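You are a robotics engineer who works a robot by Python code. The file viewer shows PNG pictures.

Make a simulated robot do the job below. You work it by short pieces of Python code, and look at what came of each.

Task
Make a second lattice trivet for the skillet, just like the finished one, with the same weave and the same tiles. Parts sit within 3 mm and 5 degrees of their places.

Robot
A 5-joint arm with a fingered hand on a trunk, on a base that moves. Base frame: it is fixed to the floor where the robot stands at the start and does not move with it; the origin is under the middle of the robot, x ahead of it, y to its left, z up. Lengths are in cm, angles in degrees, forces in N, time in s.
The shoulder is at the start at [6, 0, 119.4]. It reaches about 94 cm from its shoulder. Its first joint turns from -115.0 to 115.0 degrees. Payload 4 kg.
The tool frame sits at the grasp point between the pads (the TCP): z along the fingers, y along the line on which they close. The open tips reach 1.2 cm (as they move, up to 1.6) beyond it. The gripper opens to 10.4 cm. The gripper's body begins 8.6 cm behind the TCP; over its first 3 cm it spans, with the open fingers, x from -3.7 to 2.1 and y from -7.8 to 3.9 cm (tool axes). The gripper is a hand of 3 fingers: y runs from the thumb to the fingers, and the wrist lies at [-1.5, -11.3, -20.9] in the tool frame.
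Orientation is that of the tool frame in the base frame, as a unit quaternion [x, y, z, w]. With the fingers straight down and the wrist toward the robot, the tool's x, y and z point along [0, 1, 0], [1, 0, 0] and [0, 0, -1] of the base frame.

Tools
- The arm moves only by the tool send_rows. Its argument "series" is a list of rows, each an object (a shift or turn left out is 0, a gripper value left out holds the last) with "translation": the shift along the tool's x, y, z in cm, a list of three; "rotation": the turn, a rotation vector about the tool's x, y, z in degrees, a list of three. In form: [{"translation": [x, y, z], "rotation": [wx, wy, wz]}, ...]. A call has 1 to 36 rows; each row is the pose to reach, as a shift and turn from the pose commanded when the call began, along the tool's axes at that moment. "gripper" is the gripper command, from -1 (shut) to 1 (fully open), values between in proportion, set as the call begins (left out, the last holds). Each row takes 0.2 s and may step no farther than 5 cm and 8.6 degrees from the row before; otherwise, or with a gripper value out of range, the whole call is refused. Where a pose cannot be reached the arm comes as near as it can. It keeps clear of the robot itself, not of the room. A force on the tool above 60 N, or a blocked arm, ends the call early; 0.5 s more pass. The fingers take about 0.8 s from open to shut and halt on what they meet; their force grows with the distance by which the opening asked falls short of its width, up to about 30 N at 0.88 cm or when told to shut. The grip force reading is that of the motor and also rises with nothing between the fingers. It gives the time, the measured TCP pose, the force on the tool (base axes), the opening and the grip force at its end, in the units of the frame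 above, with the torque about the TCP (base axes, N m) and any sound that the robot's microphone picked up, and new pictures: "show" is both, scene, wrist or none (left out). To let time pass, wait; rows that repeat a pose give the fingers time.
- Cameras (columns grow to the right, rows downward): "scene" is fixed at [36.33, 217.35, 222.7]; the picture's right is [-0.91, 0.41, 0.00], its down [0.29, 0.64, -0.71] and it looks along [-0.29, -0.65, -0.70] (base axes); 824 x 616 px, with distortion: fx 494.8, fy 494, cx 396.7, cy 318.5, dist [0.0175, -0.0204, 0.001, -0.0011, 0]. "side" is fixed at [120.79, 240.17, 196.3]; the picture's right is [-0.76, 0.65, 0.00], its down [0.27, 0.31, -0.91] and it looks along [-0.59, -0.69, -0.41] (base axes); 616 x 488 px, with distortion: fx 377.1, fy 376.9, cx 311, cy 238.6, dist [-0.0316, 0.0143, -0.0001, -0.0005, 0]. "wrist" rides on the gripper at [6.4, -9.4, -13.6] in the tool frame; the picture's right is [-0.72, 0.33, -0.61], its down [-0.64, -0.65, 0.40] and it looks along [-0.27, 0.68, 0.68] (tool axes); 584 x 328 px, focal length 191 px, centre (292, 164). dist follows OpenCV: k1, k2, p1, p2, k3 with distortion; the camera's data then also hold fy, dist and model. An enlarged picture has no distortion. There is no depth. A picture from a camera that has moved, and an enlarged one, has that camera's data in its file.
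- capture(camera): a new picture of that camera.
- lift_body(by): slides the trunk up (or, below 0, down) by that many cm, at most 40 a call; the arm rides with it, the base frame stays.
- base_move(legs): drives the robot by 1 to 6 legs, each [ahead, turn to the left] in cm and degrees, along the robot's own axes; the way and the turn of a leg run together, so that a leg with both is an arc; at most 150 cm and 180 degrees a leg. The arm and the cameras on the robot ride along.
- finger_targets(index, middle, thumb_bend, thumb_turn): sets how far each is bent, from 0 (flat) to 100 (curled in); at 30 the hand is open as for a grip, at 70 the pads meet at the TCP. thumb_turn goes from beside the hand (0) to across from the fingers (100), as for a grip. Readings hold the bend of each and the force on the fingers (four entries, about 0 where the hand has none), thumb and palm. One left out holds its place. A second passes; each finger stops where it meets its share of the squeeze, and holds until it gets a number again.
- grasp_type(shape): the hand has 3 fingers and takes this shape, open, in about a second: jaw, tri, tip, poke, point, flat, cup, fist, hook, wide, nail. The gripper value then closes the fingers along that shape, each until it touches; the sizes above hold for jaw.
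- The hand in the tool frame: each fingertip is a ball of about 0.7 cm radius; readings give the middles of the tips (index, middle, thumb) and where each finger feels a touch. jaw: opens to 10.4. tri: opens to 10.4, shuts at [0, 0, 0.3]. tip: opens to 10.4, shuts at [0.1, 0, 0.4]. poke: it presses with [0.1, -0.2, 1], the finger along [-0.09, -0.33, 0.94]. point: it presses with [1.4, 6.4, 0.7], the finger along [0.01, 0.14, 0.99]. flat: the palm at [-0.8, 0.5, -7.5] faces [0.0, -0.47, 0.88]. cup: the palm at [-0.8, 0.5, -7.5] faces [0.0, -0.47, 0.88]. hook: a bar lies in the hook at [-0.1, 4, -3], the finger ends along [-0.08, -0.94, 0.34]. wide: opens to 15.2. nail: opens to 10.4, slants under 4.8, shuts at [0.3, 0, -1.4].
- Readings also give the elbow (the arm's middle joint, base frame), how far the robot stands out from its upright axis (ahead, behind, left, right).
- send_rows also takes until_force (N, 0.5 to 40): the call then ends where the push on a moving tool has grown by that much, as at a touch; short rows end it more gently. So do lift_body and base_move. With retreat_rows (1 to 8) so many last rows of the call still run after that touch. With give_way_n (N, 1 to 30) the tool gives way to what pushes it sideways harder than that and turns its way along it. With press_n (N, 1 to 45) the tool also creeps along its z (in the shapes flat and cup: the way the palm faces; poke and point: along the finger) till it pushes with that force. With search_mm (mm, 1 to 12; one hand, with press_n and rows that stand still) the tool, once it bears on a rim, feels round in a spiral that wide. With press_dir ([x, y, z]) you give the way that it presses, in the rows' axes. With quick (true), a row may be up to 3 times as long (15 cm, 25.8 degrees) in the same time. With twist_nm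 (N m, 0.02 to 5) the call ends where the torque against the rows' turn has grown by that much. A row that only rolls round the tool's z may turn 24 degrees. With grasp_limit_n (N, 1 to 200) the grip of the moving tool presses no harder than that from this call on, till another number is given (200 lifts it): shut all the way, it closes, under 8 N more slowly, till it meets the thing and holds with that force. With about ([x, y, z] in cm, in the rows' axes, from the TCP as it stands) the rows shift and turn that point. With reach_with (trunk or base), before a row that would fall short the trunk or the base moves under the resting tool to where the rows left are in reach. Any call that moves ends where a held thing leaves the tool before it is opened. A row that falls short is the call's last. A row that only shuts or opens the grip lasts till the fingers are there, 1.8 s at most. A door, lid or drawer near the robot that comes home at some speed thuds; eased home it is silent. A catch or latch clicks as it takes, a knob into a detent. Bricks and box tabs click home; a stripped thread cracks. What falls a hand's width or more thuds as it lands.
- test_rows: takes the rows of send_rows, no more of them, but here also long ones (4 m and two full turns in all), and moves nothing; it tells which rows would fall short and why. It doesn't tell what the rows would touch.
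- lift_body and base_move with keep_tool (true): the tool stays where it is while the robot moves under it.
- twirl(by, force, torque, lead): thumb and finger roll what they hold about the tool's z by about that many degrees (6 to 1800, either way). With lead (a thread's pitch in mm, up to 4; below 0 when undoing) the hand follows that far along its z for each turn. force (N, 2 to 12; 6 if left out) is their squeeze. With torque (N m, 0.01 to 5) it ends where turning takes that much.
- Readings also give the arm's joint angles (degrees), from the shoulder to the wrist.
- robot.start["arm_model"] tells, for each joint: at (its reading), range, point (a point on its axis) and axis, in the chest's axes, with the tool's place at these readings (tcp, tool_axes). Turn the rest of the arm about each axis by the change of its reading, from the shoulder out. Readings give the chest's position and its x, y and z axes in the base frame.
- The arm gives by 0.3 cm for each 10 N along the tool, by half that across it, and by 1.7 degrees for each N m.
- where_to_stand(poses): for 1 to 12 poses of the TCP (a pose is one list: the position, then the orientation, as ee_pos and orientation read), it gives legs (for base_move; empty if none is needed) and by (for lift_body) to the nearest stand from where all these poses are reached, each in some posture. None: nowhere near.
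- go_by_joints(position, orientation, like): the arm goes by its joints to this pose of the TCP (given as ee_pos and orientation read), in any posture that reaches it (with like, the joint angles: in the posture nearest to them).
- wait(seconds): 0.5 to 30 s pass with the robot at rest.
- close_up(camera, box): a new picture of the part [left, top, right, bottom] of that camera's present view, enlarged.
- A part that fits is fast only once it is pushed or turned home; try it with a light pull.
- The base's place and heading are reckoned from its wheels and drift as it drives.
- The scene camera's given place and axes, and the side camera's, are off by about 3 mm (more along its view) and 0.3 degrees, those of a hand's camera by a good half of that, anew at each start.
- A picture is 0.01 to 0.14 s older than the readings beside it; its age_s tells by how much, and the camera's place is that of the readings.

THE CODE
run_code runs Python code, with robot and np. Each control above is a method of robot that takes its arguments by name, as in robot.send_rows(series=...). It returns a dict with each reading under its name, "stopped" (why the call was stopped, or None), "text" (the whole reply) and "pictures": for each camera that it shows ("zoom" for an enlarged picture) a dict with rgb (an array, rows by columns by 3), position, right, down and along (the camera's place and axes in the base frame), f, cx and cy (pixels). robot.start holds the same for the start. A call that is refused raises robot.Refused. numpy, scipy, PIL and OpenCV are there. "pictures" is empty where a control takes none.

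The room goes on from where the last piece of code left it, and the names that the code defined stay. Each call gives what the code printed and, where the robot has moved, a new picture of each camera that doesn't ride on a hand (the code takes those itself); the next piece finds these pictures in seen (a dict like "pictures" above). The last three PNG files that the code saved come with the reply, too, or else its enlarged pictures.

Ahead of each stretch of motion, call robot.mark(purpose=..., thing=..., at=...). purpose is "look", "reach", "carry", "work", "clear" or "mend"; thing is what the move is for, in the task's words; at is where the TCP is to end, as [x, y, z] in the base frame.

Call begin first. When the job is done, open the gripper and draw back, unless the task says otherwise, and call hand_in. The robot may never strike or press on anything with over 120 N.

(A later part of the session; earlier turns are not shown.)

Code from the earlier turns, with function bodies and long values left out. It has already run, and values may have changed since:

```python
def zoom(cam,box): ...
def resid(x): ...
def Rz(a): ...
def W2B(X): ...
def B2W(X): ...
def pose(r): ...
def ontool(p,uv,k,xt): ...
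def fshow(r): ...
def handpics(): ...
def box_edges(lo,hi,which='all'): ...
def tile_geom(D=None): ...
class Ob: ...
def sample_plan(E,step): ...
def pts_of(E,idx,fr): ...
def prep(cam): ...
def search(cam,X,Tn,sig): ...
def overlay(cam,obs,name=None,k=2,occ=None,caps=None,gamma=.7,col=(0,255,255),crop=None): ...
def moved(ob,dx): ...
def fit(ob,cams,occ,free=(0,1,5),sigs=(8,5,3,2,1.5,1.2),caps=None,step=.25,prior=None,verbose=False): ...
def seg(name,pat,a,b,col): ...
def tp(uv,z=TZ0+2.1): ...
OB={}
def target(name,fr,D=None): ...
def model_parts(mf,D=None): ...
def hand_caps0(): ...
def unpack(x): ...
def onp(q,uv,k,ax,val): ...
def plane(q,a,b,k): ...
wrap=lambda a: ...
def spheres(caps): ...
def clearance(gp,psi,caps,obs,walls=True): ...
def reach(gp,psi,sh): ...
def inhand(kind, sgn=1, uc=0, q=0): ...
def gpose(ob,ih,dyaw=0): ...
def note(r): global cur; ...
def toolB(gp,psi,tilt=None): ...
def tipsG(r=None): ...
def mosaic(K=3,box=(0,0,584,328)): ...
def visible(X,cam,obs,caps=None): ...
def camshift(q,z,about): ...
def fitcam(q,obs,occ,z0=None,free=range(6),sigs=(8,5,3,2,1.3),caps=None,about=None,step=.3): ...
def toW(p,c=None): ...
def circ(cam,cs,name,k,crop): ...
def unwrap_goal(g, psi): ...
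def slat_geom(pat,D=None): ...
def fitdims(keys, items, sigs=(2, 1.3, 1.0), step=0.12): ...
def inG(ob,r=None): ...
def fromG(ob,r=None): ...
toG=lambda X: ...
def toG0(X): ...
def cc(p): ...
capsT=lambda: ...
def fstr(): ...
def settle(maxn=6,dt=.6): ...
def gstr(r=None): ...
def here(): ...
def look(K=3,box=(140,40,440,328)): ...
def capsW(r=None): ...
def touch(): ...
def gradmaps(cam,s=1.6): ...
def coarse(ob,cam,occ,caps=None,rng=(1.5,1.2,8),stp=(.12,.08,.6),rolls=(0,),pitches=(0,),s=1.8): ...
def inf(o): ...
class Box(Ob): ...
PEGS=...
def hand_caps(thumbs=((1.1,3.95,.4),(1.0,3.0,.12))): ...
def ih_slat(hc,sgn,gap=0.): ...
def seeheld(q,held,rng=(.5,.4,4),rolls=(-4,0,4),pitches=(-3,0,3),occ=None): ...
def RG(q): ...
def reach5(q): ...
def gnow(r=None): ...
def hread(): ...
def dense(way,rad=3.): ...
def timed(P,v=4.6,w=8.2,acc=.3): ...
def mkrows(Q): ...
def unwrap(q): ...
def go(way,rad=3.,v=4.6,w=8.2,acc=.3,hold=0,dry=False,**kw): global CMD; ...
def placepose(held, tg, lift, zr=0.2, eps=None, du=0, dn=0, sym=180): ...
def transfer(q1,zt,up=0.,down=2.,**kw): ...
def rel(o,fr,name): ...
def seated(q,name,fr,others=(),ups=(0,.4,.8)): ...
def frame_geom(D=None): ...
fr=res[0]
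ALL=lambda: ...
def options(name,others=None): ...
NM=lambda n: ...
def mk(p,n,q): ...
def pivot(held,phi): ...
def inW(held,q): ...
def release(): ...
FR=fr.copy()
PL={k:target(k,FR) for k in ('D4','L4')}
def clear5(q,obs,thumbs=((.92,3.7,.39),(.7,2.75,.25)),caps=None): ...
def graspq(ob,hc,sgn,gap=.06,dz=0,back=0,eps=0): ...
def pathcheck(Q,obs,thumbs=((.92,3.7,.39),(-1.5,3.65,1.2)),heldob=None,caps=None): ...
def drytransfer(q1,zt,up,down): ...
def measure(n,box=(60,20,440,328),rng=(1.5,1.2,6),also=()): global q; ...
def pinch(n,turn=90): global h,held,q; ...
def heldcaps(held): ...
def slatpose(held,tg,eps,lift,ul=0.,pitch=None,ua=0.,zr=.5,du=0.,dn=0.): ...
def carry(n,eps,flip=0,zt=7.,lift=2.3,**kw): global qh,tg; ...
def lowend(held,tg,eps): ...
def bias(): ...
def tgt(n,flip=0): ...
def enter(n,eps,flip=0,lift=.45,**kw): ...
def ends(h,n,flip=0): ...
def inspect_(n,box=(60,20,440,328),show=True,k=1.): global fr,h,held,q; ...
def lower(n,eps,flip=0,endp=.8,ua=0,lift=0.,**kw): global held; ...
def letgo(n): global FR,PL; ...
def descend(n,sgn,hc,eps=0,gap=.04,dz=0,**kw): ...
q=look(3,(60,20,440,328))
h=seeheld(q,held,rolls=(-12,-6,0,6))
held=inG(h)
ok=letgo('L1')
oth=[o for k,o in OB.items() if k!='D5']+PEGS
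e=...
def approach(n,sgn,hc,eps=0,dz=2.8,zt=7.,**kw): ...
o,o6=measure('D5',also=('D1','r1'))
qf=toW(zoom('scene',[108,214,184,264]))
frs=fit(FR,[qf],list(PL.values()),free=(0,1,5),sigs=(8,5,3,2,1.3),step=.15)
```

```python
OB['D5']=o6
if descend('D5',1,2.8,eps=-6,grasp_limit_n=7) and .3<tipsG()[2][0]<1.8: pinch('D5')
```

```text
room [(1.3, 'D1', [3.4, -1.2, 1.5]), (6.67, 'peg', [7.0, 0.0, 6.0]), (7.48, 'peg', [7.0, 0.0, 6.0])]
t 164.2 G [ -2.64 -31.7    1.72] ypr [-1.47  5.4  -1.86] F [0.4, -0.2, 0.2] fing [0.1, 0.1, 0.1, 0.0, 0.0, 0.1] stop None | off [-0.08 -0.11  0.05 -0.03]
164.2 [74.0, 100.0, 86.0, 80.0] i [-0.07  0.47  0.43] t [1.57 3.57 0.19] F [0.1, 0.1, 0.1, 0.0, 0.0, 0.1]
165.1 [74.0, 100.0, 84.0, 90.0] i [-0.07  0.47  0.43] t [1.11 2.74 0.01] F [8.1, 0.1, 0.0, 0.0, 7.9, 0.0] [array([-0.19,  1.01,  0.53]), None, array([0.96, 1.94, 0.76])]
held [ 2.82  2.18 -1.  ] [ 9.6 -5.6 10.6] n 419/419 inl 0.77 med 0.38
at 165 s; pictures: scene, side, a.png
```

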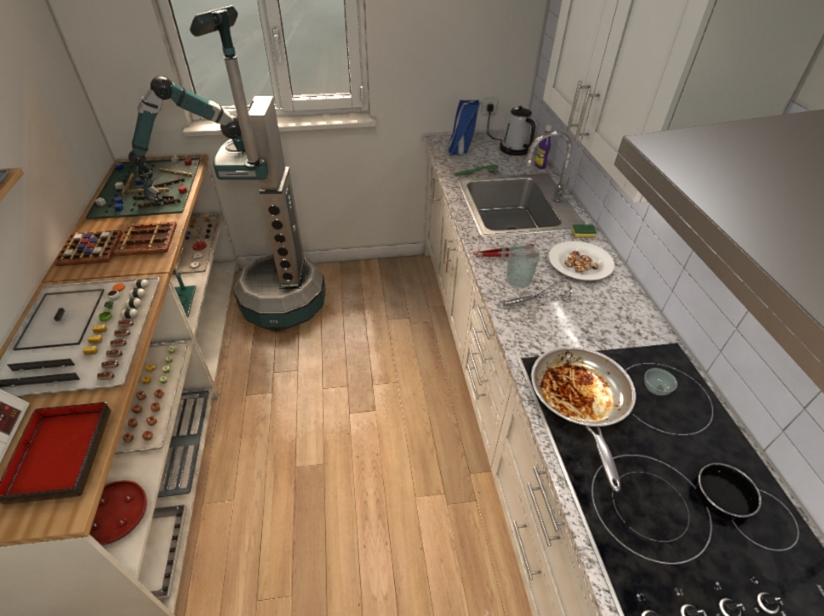

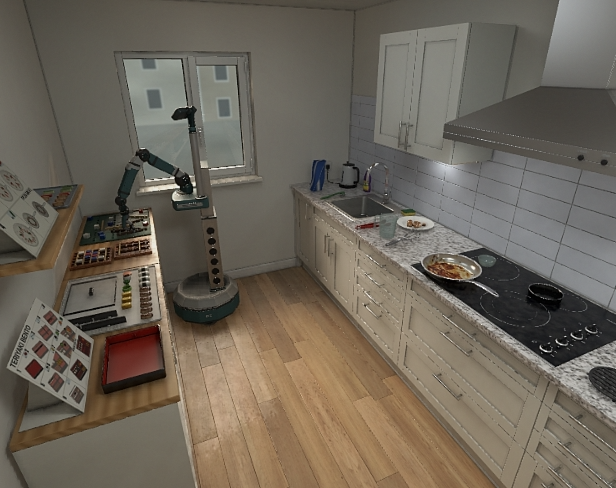

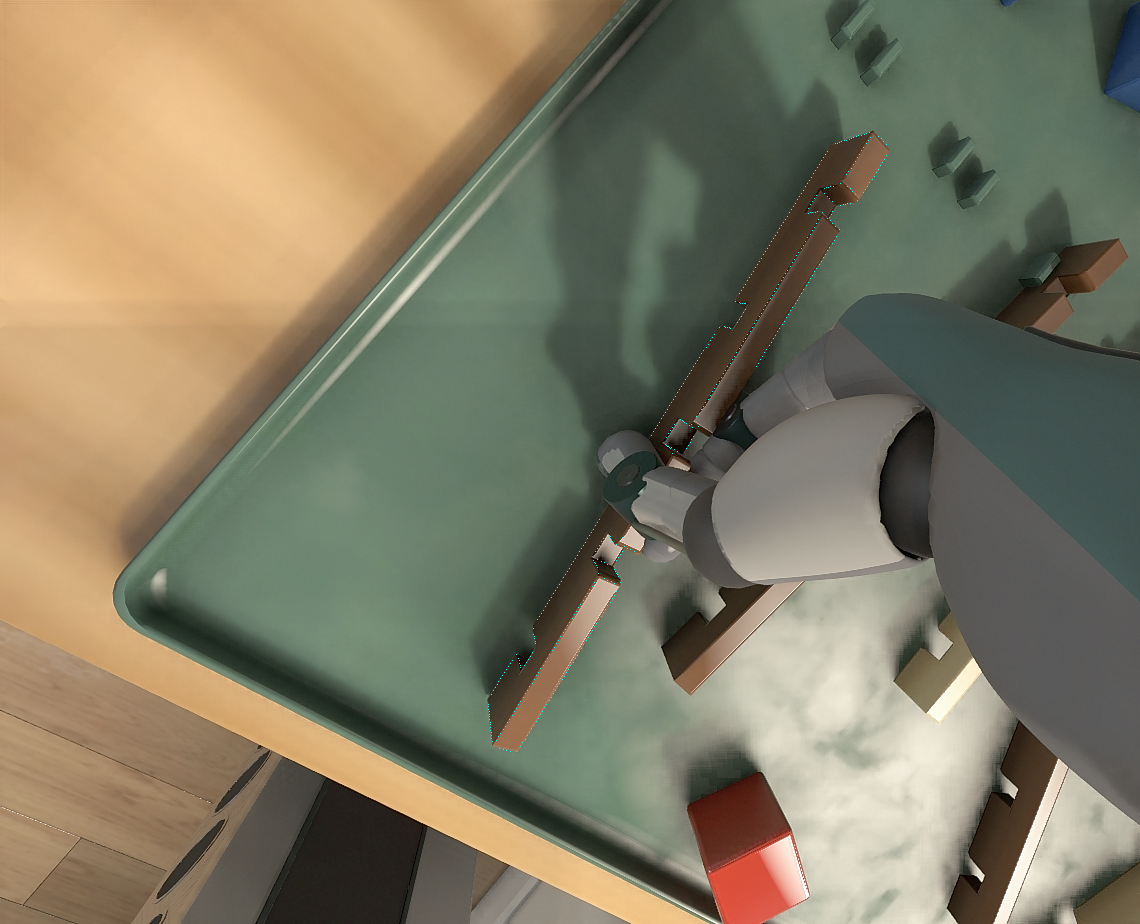

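```python
carry('D5',12); inspect_('D5'); print(ends(h,'D5'))
```

```text
hover [  2.63   9.76   5.07 169.77  12.  ] [  66.3 -114.7   55.1] rel to seat: along -0.00 across 0.01 up 2.30 yaw 0.00 pitch 1.20 lean 0.7
27 rows; room (1.51, 'L4', [6.9, 2.8, -0.2], 21) (1.38, 'D4', [0.9, 3.7, 0.4], 23)
t 170.8 G [2.76 9.65 5.2 ] ypr [169.32   4.96 -10.88] F [0.5, 0.7, -0.8] fing [7.7, 0.0, 0.0, 0.0, 7.8, 0.0] stop None | off [ 0.13 -0.12  0.13  0.02]
170.8 [74.0, 100.0, 84.0, 91.0] i [-0.09  0.5   0.36] t [1.11 2.74 0.01] F [7.7, 0.0, 0.0, 0.0, 7.8, 0.0]
held [ 2.78  2.19 -1.04] [ 9.8 -5.4 10.8] n 420/420 inl 0.84 med 0.53
frame [-0.53  0.49  0.27] [-0.58 -0.81 -0.75] n 573/764 inl 0.78 med 0.33
rel to seat: along -0.16 across 0.19 up 2.23 yaw 0.51 pitch 1.48 lean 0.9
[[-10.36, 0.1, 2.35], [10.04, 0.28, 2.11]]
at 171 s; pictures: scene, side, a.png
```

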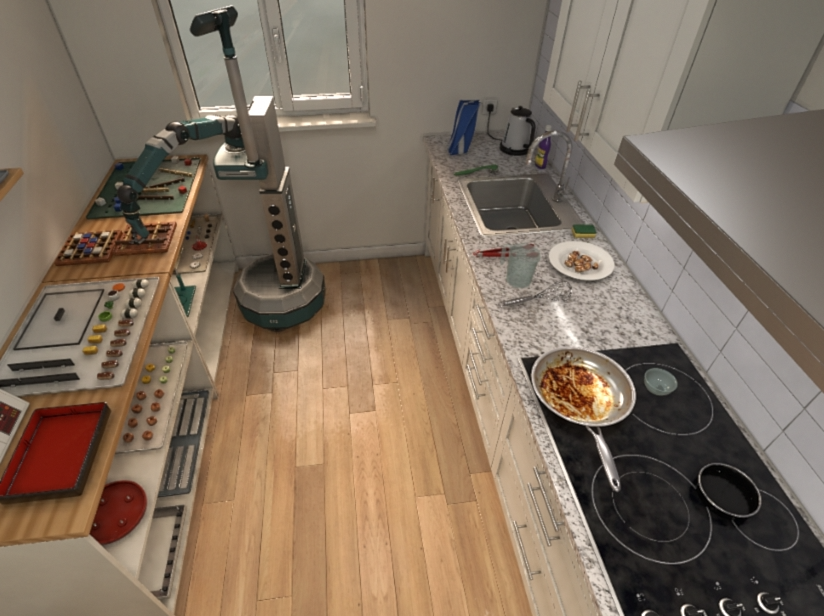

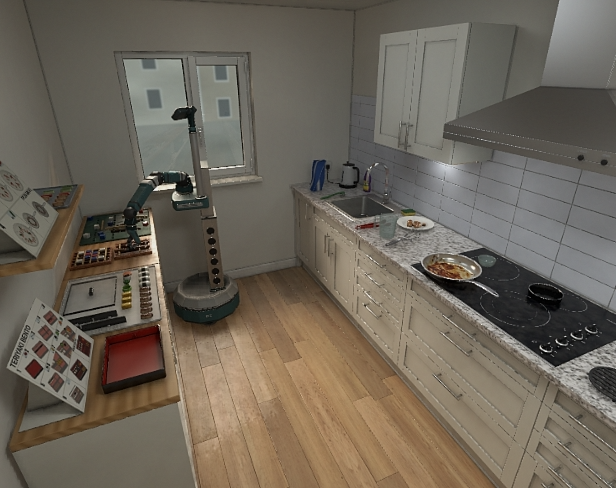

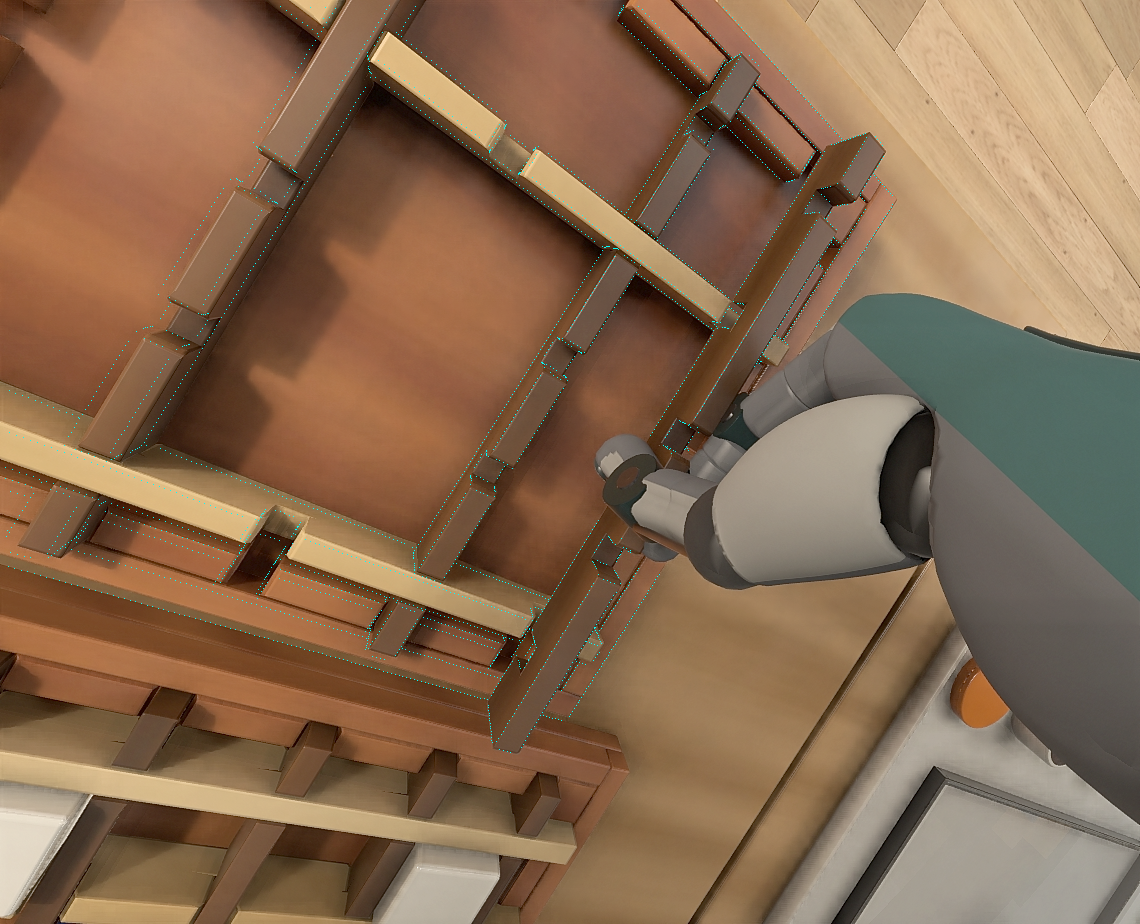

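```python
print(len(FR.geom()),[np.shape(x) for x in FR.geom()])
class Asm(Ob):
    def __init__(s,fr,names,G=None):
        Ob.__init__(s,'frame','frame',fr.t); s.R=fr.R.copy(); s.names=list(names)
        if G is None:
            z=Ob('frame','frame',[0,0,0]); Es,Bs=[z.geom()[0]],[z.geom()[1]]
            for n in names:
                o=target(n,z); E,B=o.geom()[:2]; Es.append(E@o.R.T+o.t); b=B@o.R.T+o.t; Bs.append(np.stack([b.min(1),b.max(1)],1))
            G=(np.concatenate(Es),np.concatenate(Bs))
        s.G=G
    def geom(s,D=None): return s.G
    def copy(s): return Asm(s,s.names,s.G)
def fitframe(q,occ,f0=None):
    A=Asm(f0 or FR,list(PL)); best=None
    a=fit(A,[q],occ,free=(0,1,2,5),caps=capsW(),sigs=(8,5,3,2),step=.2); a=fit(a,[q],occ,free=range(6),caps=capsW(),sigs=(3,2,1.3),step=.15,prior=[1,1,1,.3,.3,3])
    f=Ob('frame','frame',a.t); f.R=a.R.copy(); f.info=a.info; return f
def inspect_(n,box=(60,20,440,328),show=True,k=1.,flip=0):
    global q,h,held,fr
    q=look(3,box); oth=list(PL.values())
    h=seeheld(q,held,occ=[FR]+oth); held=inG(h); fr=fitframe(q,[h])
    print('held',held.t.round(2),held.ypr().round(1),inf(h)); print('frame',fr.t.round(3),fr.ypr().round(2),inf(fr)); print(rel(h,fr,n))
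    if show: overlay(q,[h,fr]+[target(k_,fr) for k_ in PL],'a.png',k=k,caps=capsW())
inspect_('D5',k=1.3); print(ends(h,'D5'))
```

```text
2 [(220, 2, 3), (45, 2, 3)]
held [ 2.78  2.19 -1.04] [ 9.8 -5.4 10.8] n 421/421 inl 0.85 med 0.52
frame [-0.51  0.57  0.  ] [-0.19  0.23  0.23] n 2086/2204 inl 0.76 med 0.51
rel to seat: along -0.13 across 0.22 up 2.36 yaw 0.12 pitch 1.48 lean 1.0
[[-10.33, 0.2, 2.66], [10.06, 0.24, 2.06]]
at 171 s; pictures: a.png
```

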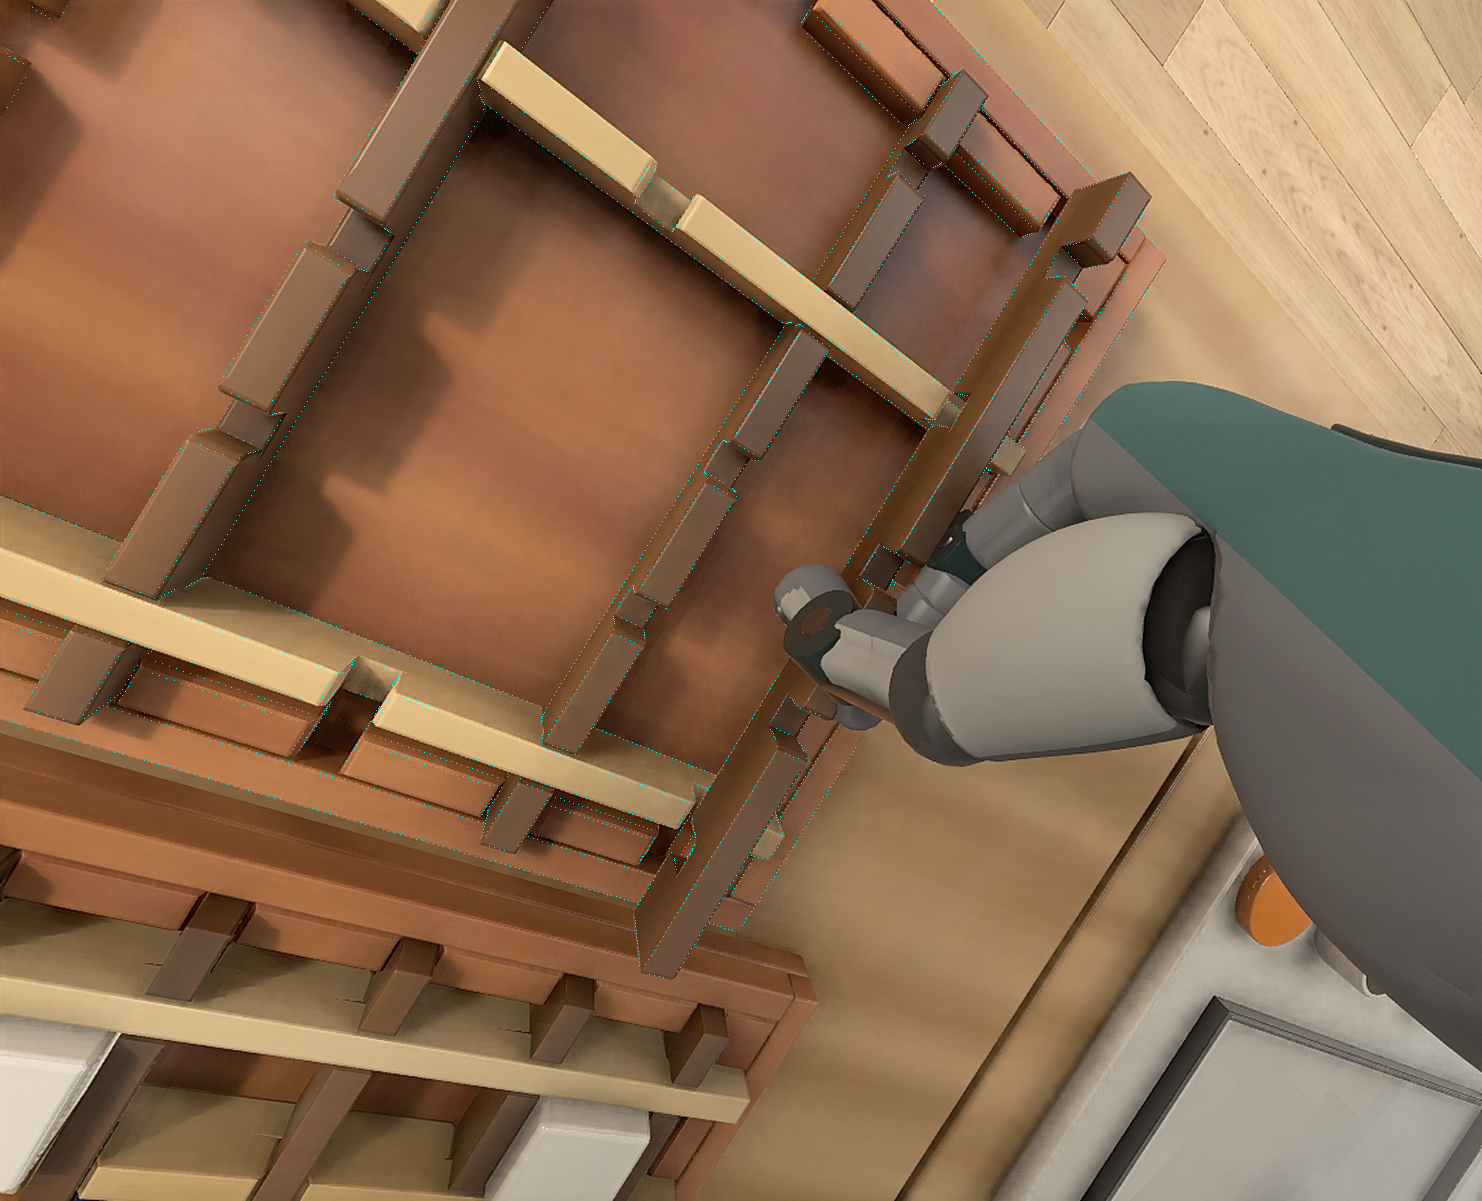

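```python
enter('D5',12,lift=.72)
e=ends(h,'D5')
if min(e[0][2],e[1][2])<.92 and not cur['stopped']: lower('D5',12,endp=1.3,ua=0,lift=.08,grasp_limit_n=5)
```

```text
rel to seat: along -0.02 across -0.03 up 1.02 yaw -0.01 pitch 1.42 lean 0.9 [  66.5 -114.4   55.3]
t 172.9 G [2.58 9.85 3.7 ] ypr [169.26   4.92 -10.89] F [0.2, -0.5, 0.4] fing [7.6, 0.1, 0.0, 0.0, 7.6, 0.0] stop None | off [ 0.07 -0.17 -0.03  0.09]
172.9 [74.0, 100.0, 84.0, 91.0] i [-0.09  0.5   0.36] t [1.03 2.71 0.17] F [7.6, 0.1, 0.0, 0.0, 7.6, 0.0]
held [ 2.78  2.19 -1.05] [ 9.8 -5.1 10.2] n 415/419 inl 0.86 med 0.39
frame [-0.58  0.55  0.04] [-0.26  0.27  0.17] n 1981/2092 inl 0.73 med 0.58
rel to seat: along -0.08 across -0.04 up 0.98 yaw -0.00 pitch 1.72 lean 0.3
ends [[-10.28, -0.05, 1.34], [10.11, -0.04, 0.63]]
[  2.43   9.99   3.18 169.64  12.  ] 0.0 rel to seat: along -0.01 across -0.02 up 0.43 yaw -0.01 pitch 1.72 lean 0.3
[  2.45   9.99   3.1  169.64  12.  ] -0.4 rel to seat: along -0.01 across -0.02 up 0.36 yaw -0.00 pitch 1.30 lean 0.3
room [(0.33, 'frame', [1.5, 0.8, 0.4]), (1.09, 'L4', [5.1, 1.0, 2.3]), (1.78, 'D4', [0.9, 2.6, 0.9])]
t 174.5 G [2.59 9.81 3.09] ypr [169.26   4.92 -10.89] F [0.1, 0.1, 0.1] fing [6.9, 0.0, 0.0, 0.0, 6.9, 0.0] stop None | off [ 0.15 -0.18 -0.01  0.09]
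174.5 [74.0, 100.0, 85.0, 91.0] i [-0.09  0.5   0.36] t [1.04 2.76 0.1 ] F [6.9, 0.0, 0.0, 0.0, 6.9, 0.0]
held [ 2.82  2.2  -1.07] [ 9.6 -5.2 10.4] n 383/388 inl 0.86 med 0.25
frame [-0.6   0.57  0.05] [-0.33  0.2  -0.02] n 1983/2102 inl 0.74 med 0.48
rel to seat: along 0.01 across -0.01 up 0.34 yaw -0.14 pitch 1.50 lean 0.5
ends [[-10.19, 0.01, 0.64], [10.21, -0.03, 0.03]]
at 175 s; pictures: scene, side, a.png
```

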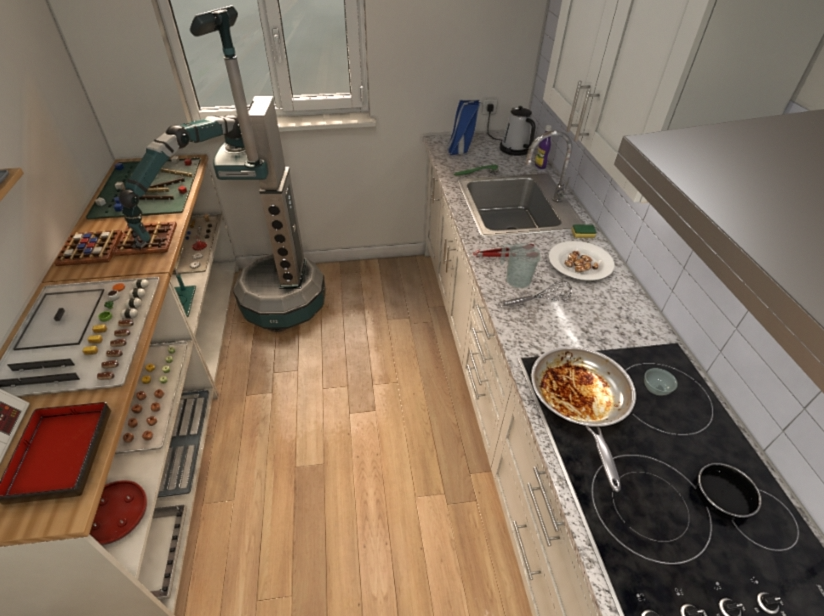

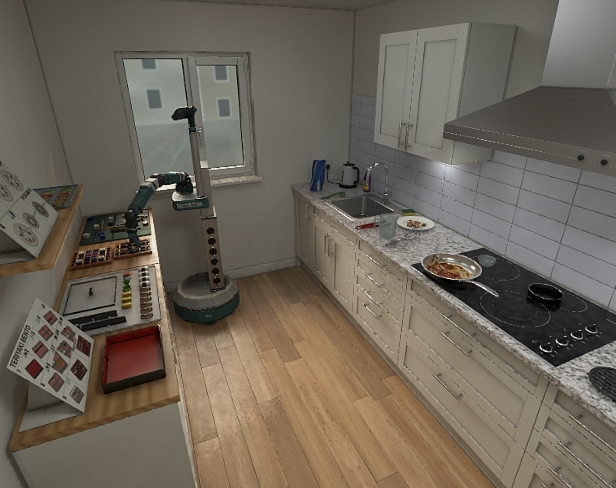

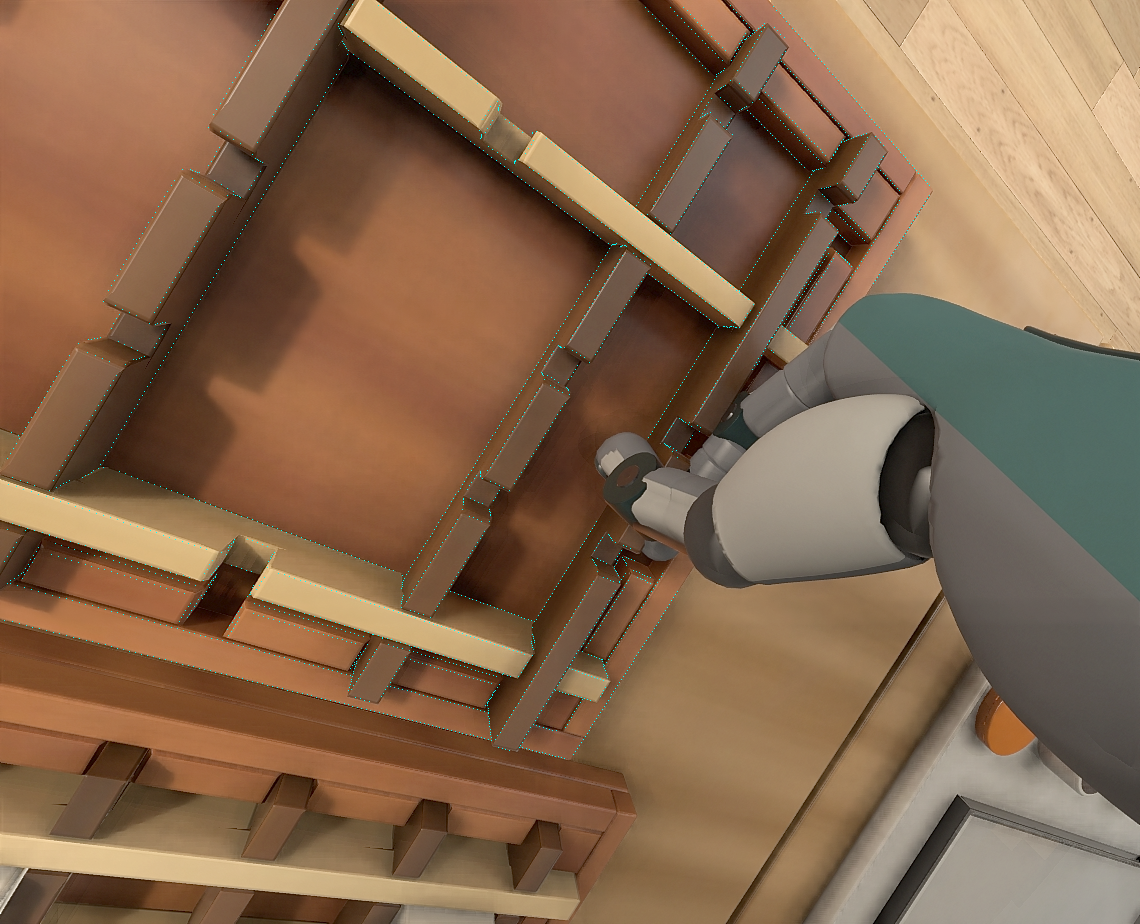

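```python
def plan(n,sgn,hc,e,e2,flip=0,lift=.5):
    qq=graspq(OB[n],hc,sgn,0,eps=e); hh=OB[n].copy(); hh.t=RG(qq).T@(hh.t-qq[:3]); hh.R=RG(qq).T@hh.R
    hh=moved(hh,[0,0,0,12*sgn-hh.ypr()[2],0,0]); hh.t[1]-=.15; tg=target(n,FR); tg.R=tg.R@Rz(flip)
    try: qp,op,_=slatpose(hh,tg,e2,lift); s=str(np.round(reach5(qp),1))+str(op.ypr().round(1))+str(clear5(qp,[FR]+list(PL.values()),[(.9,2.7,.1)])[:2])
    except AssertionError: s='roll'
    print(n,sgn,hc,e,np.round(reach5(qq),1),clear5(qq,[o for k,o in OB.items() if k!=n]+PEGS,[(1.5,3.6,.2),(.9,4.1,.3)])[0],'|',e2,s)
ok=letgo('D5'); assert ok
plan('L3',1,2.8,8,13)
approach('L3',1,2.8,eps=8)
o,o6=measure('L3',also=('D3',))
```

```text
175.8 [74.0, 100.0, 68.0, 72.0] i [-0.09  0.5   0.36] t [-0.84  4.2   1.08] F [0.5, 0.0, 0.0, 0.1, 1.7, 0.0] [array([-0.11,  1.13,  0.51]), None, array([-1.47,  5.01,  0.73])]
rel to seat: along -0.13 across 0.02 up -0.13 yaw 1.81 pitch -0.66 lean 0.7 n 149/248 inl 0.56 med 0.91
L3 1 2.8 8 [ 39.5   7.8 -26.5] (5.43, 'r2', [4.6, -1.3, 2.5]) | 13 [ 59.5 -34.6  46.7][89.8 -1.5  3.1][(-0.16, 'D2', [-0.0, 0.6, 0.5]), (0.88, 'frame', [0.9, 2.7, 0.1])]
30 rows, least room (1.84, 'L3', [0.9, 3.7, 0.4], 26)
t 182.7 G [ -5.82 -62.5    4.35] ypr [-34.77  -7.86   0.9 ] F [0.4, 0.0, -0.1] fing [0.0, 0.1, 0.0, 0.1, 0.1, 0.1] stop None | off [-0.12 -0.17  0.18 -0.3 ]
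182.7 [74.0, 100.0, 40.0, 67.0] i [-0.09  0.5   0.36] t [-1.62  5.25  2.19] F [0.0, 0.1, 0.0, 0.1, 0.1, 0.1]
184.0 [74.0, 100.0, 44.0, 73.0] i [-0.09  0.5   0.36] t [-0.37  4.23  0.93] F [0.1, 0.1, 0.0, 0.0, 0.0, 0.0]
was [ -2.02 -61.76   0.3 ] -25.39 now [ -1.98 -61.85   0.3 ] -24.86 n 415/415 inl 0.87 med 0.34 | free z [ -1.97 -61.84   0.34] -24.86 n 415/415 inl 0.90 med 0.36
D3 [ 0.02 -0.05  0.  ] 0.6 n 370/377 inl 0.91 med 0.22
at 184 s; pictures: scene, side, b.png, a.png
```

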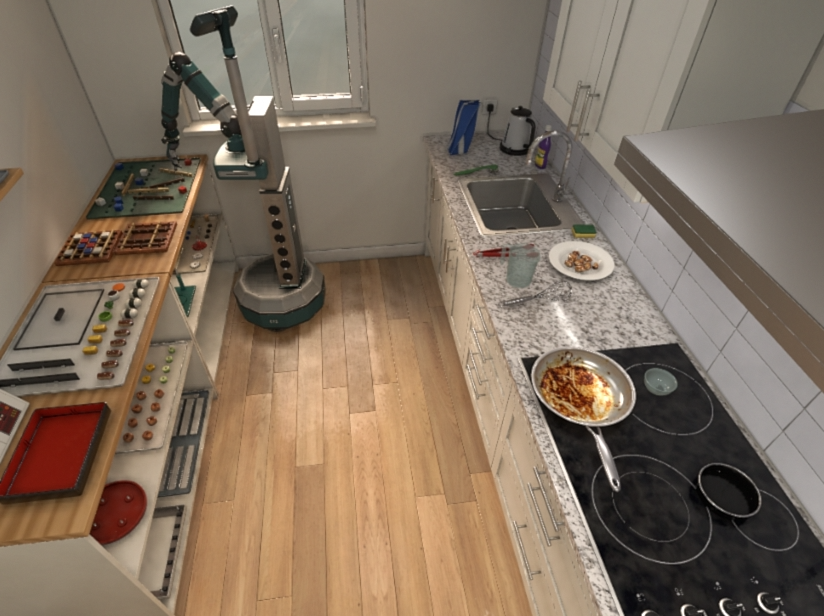

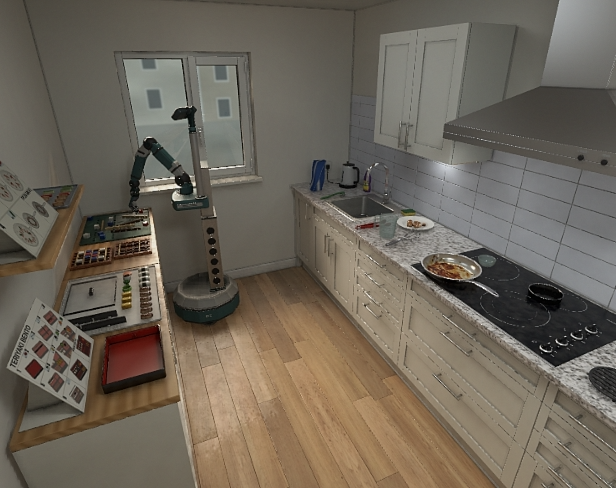

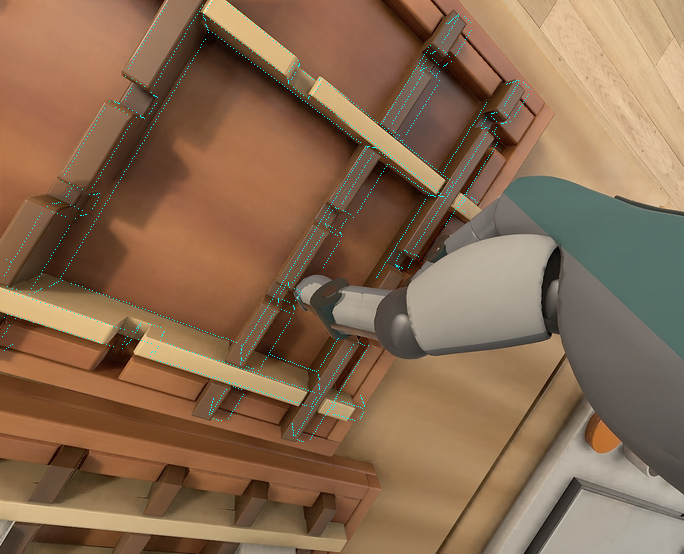

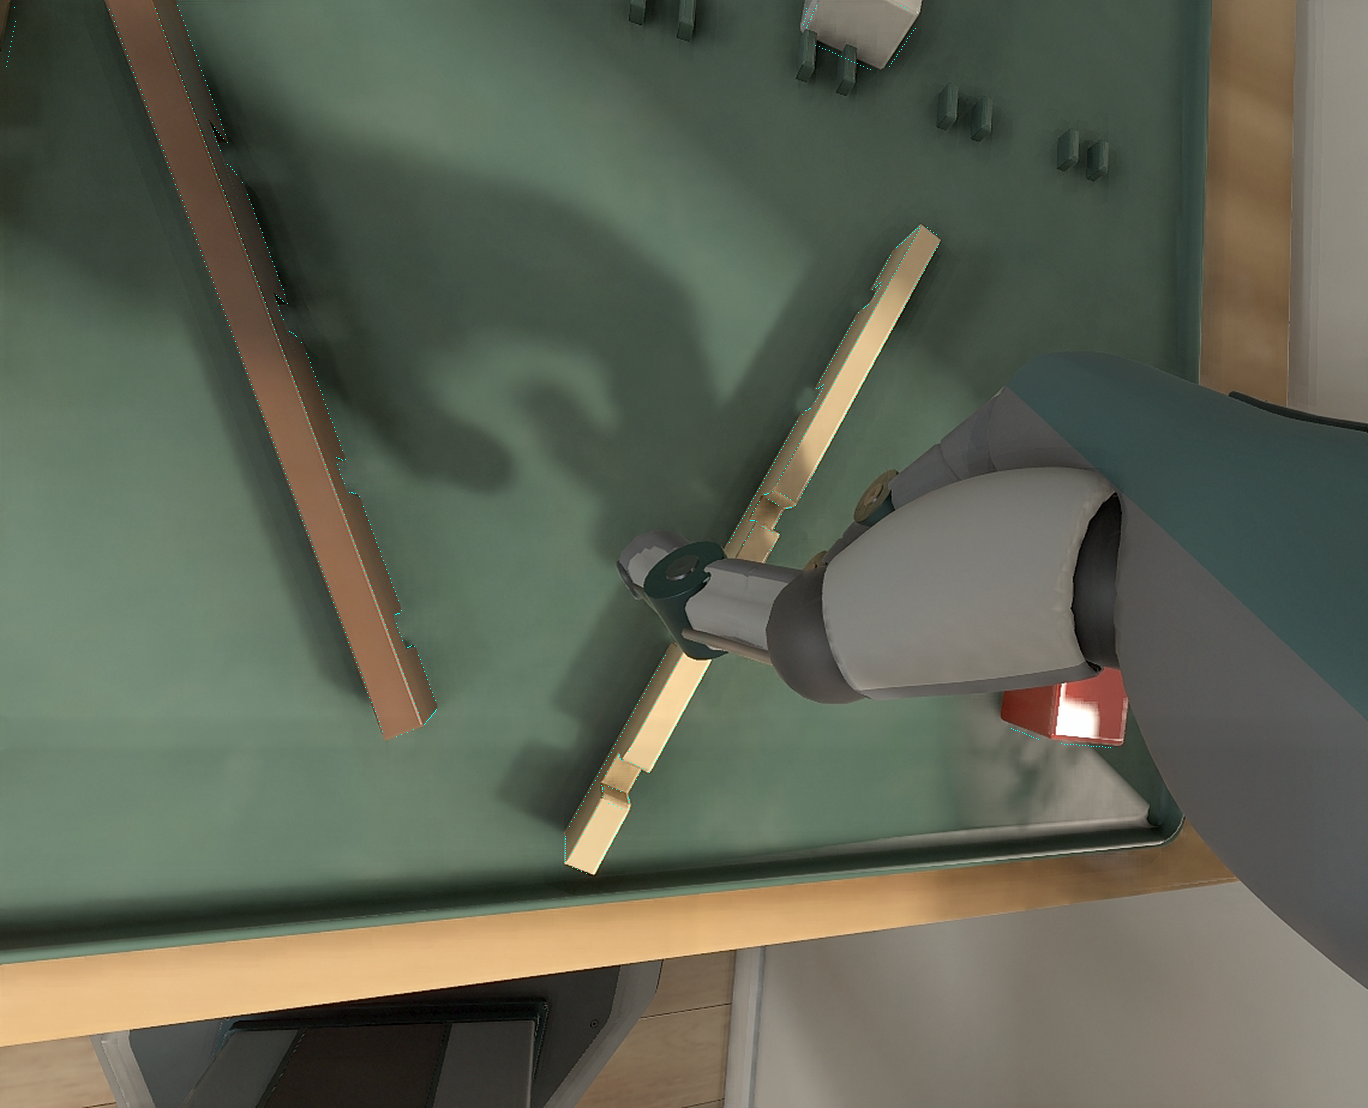

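```python
OB['L3']=o6
def sceneframe(name='b.png',k=1.5):
    global qf
    qf=toW(zoom('scene',[108,214,184,264])); A=Asm(FR,list(PL)); best=None
    for dx,dy,dw in ((0,0,0),(0,-.4,1.5),(0,.4,-1.5),(0,-.4,0),(.3,0,1.5),(-.3,0,-1.5)):
        a=fit(moved(A,[dx,dy,0,0,0,dw]),[qf],[],free=(0,1,5),sigs=(10,6,3,2,1.3),step=.3); sc=a.info['inl']*a.info['n']
        if best is None or sc>best[0]: best=(sc,a)
    a=best[1]; f=Ob('frame','frame',a.t); f.R=a.R.copy(); print('scene frame',f.t.round(2),round(f.yaw(),2),inf(a))
    overlay(qf,[a],name,k=k); return f
frs0=frs; print('before',frs0.t.round(2),round(frs0.yaw(),2)); frs=sceneframe()
```

```text
before [-0.28  0.42  0.13] -0.49
scene frame [-0.26  0.    0.13] -1.22 n 1894/2034 inl 0.81 med 0.53
at 184 s; pictures: b.png
```

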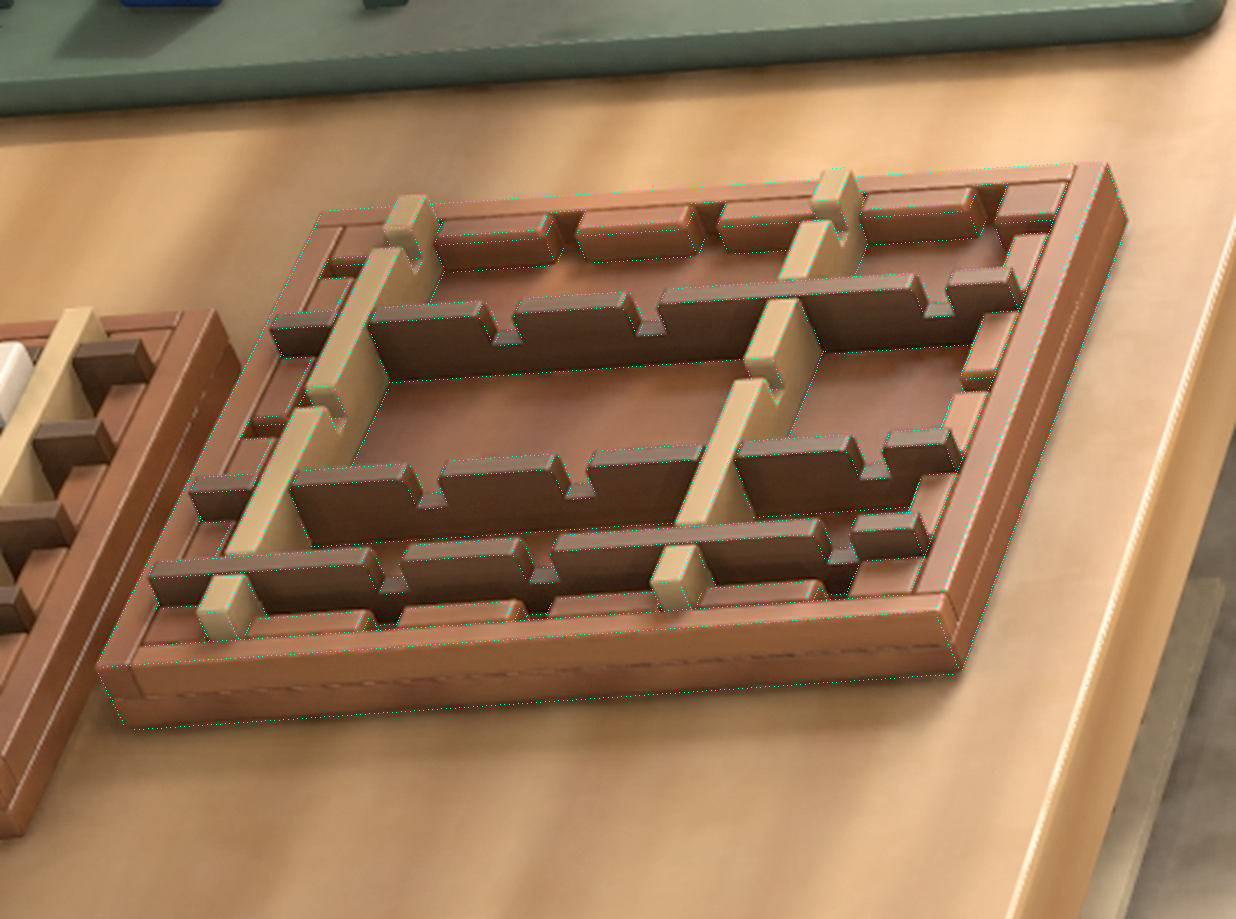

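```python
FR.t[:2]+=(frs.t-frs0.t)[:2]; FR.R=Rz(FR.yaw()+frs.yaw()-frs0.yaw()); PL={k:target(k,FR) for k in PL}; print(FR.t,FR.yaw())
plan('L3',1,2.2,8,13)
if descend('L3',1,2.2,eps=8,grasp_limit_n=7) and .7<tipsG()[2][0]<1.7: pinch('L3')
```

```text
[-0.49  0.05  0.13] -0.9694263366099768
L3 1 2.2 8 [ 40.2   7.3 -26.6] (5.42, 'r2', [4.3, -1.2, 2.2]) | 13 [ 59.6 -33.7  46.8][89.  -1.6  3.2][(0.43, 'D2', [-0.0, 0.6, 0.5]), (0.89, 'frame', [0.9, 2.7, 0.1])]
room [(5.38, 'r2', [4.3, -1.2, 2.2]), (5.52, 'D3', [-0.4, 4.2, 0.9]), (7.3, 'w4', [7.3, -1.4, 4.6])]
t 186.0 G [ -5.09 -62.55   1.49] ypr [-34.2   -7.76   1.09] F [0.4, -0.2, -0.3] fing [0.0, 0.1, 0.0, 0.1, 0.1, 0.0] stop None | off [-0.18 -0.11  0.08 -0.27]
186.0 [74.0, 100.0, 87.0, 76.0] i [-0.09  0.5   0.36] t [1.25 4.08 0.13] F [0.0, 0.1, 0.0, 0.1, 0.1, 0.0]
187.3 [75.0, 100.0, 84.0, 90.0] i [-0.06  0.46  0.45] t [0.76 2.7  0.04] F [8.4, 0.0, 0.0, 0.0, 8.5, 0.0] [array([-0.1 ,  1.01,  0.5 ]), None, array([0.75, 1.9 , 0.65])]
held [ 1.93  2.1  -1.27] [11.1  7.8 13.2] n 410/410 inl 0.94 med 0.22
at 187 s; pictures: scene, side, a.png
```

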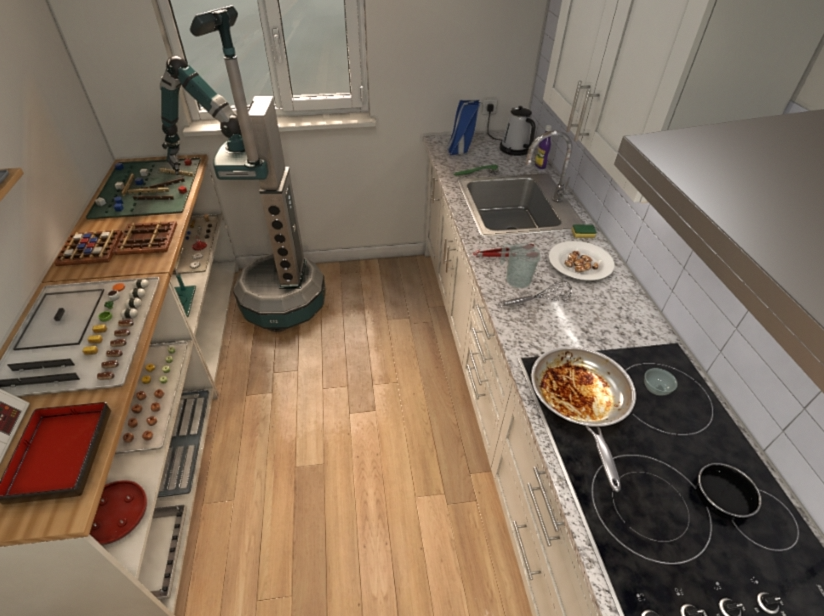

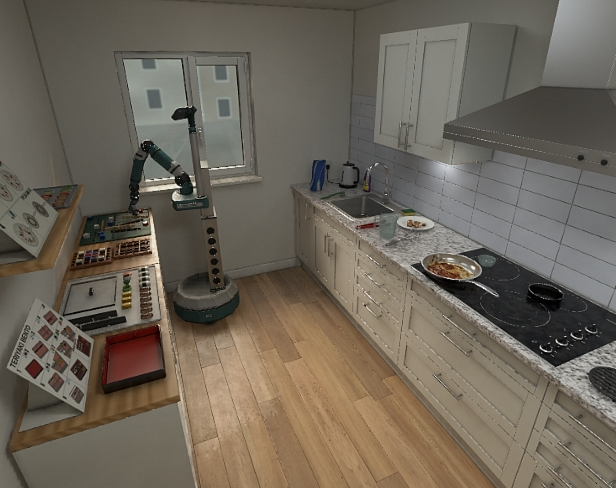

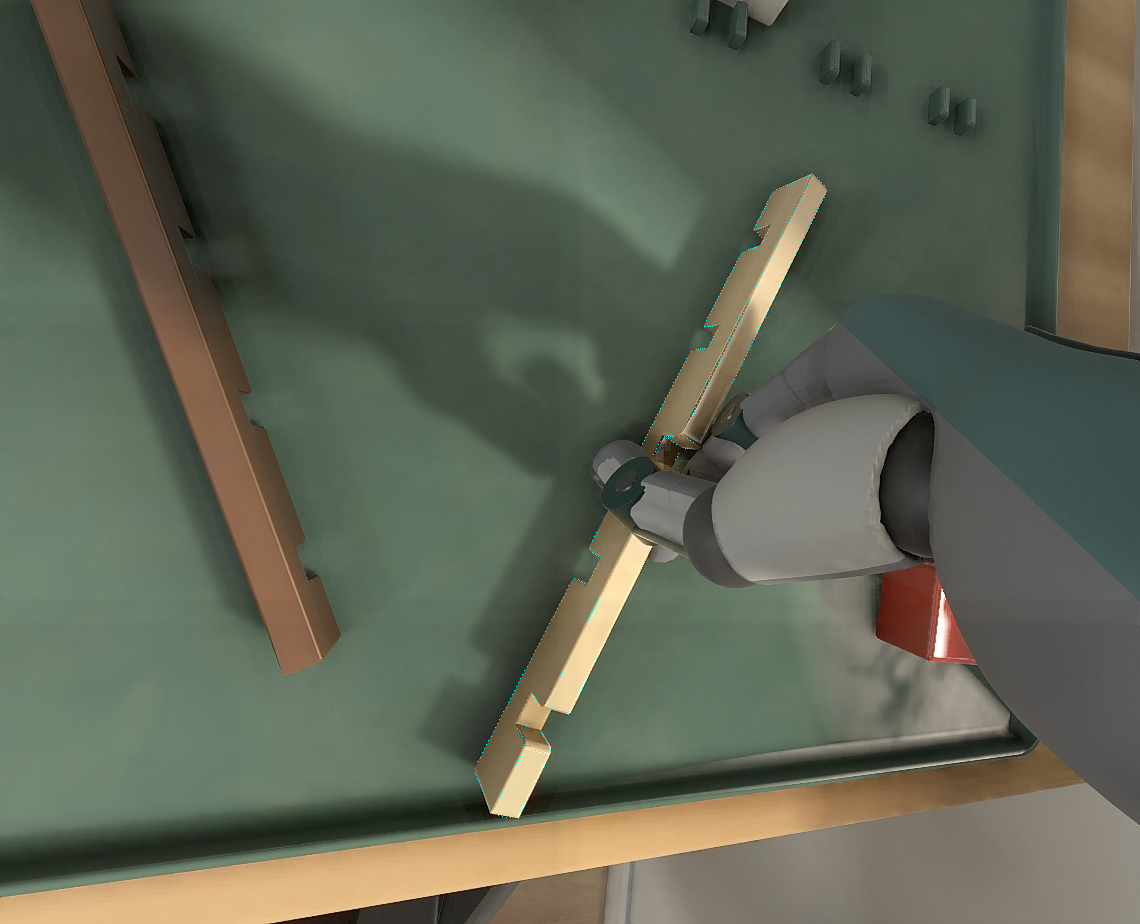

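```python
carry('L3',14,lift=2.5); inspect_('L3'); print(ends(h,'L3'))
```

```text
hover [ 0.95 -2.46  4.76 78.42 14.  ] [ 59.  -31.7  46.7] rel to seat: along 0.01 across 0.03 up 2.52 yaw 0.00 pitch -2.50 lean 3.7
20 rows; room (1.73, 'D2', [-1.7, 1.3, -0.4], 14) (1.2, 'D2', [-1.5, 3.6, 1.2], 16)
t 191.7 G [ 1.13 -2.59  4.56] ypr [ 79.06 -11.87  -7.55] F [0.0, 0.0, 0.1] fing [8.0, 0.0, 0.0, 0.1, 7.9, 0.0] stop None | off [ 0.18 -0.12 -0.2  -0.14]
191.7 [75.0, 100.0, 81.0, 90.0] i [-0.14  0.53  0.47] t [0.56 2.61 0.1 ] F [8.0, 0.0, 0.0, 0.1, 7.9, 0.0]
held [ 1.86  2.06 -1.27] [11.9  8.3 11.5] n 415/416 inl 0.78 med 0.33
frame [-0.57  0.27  0.23] [-0.92  0.14 -0.02] n 2984/3100 inl 0.80 med 0.52
rel to seat: along -0.29 across -0.06 up 2.41 yaw 0.66 pitch -1.89 lean 1.9
[[-10.48, -0.18, 2.07], [9.91, 0.05, 2.75]]
at 192 s; pictures: scene, side, a.png
```

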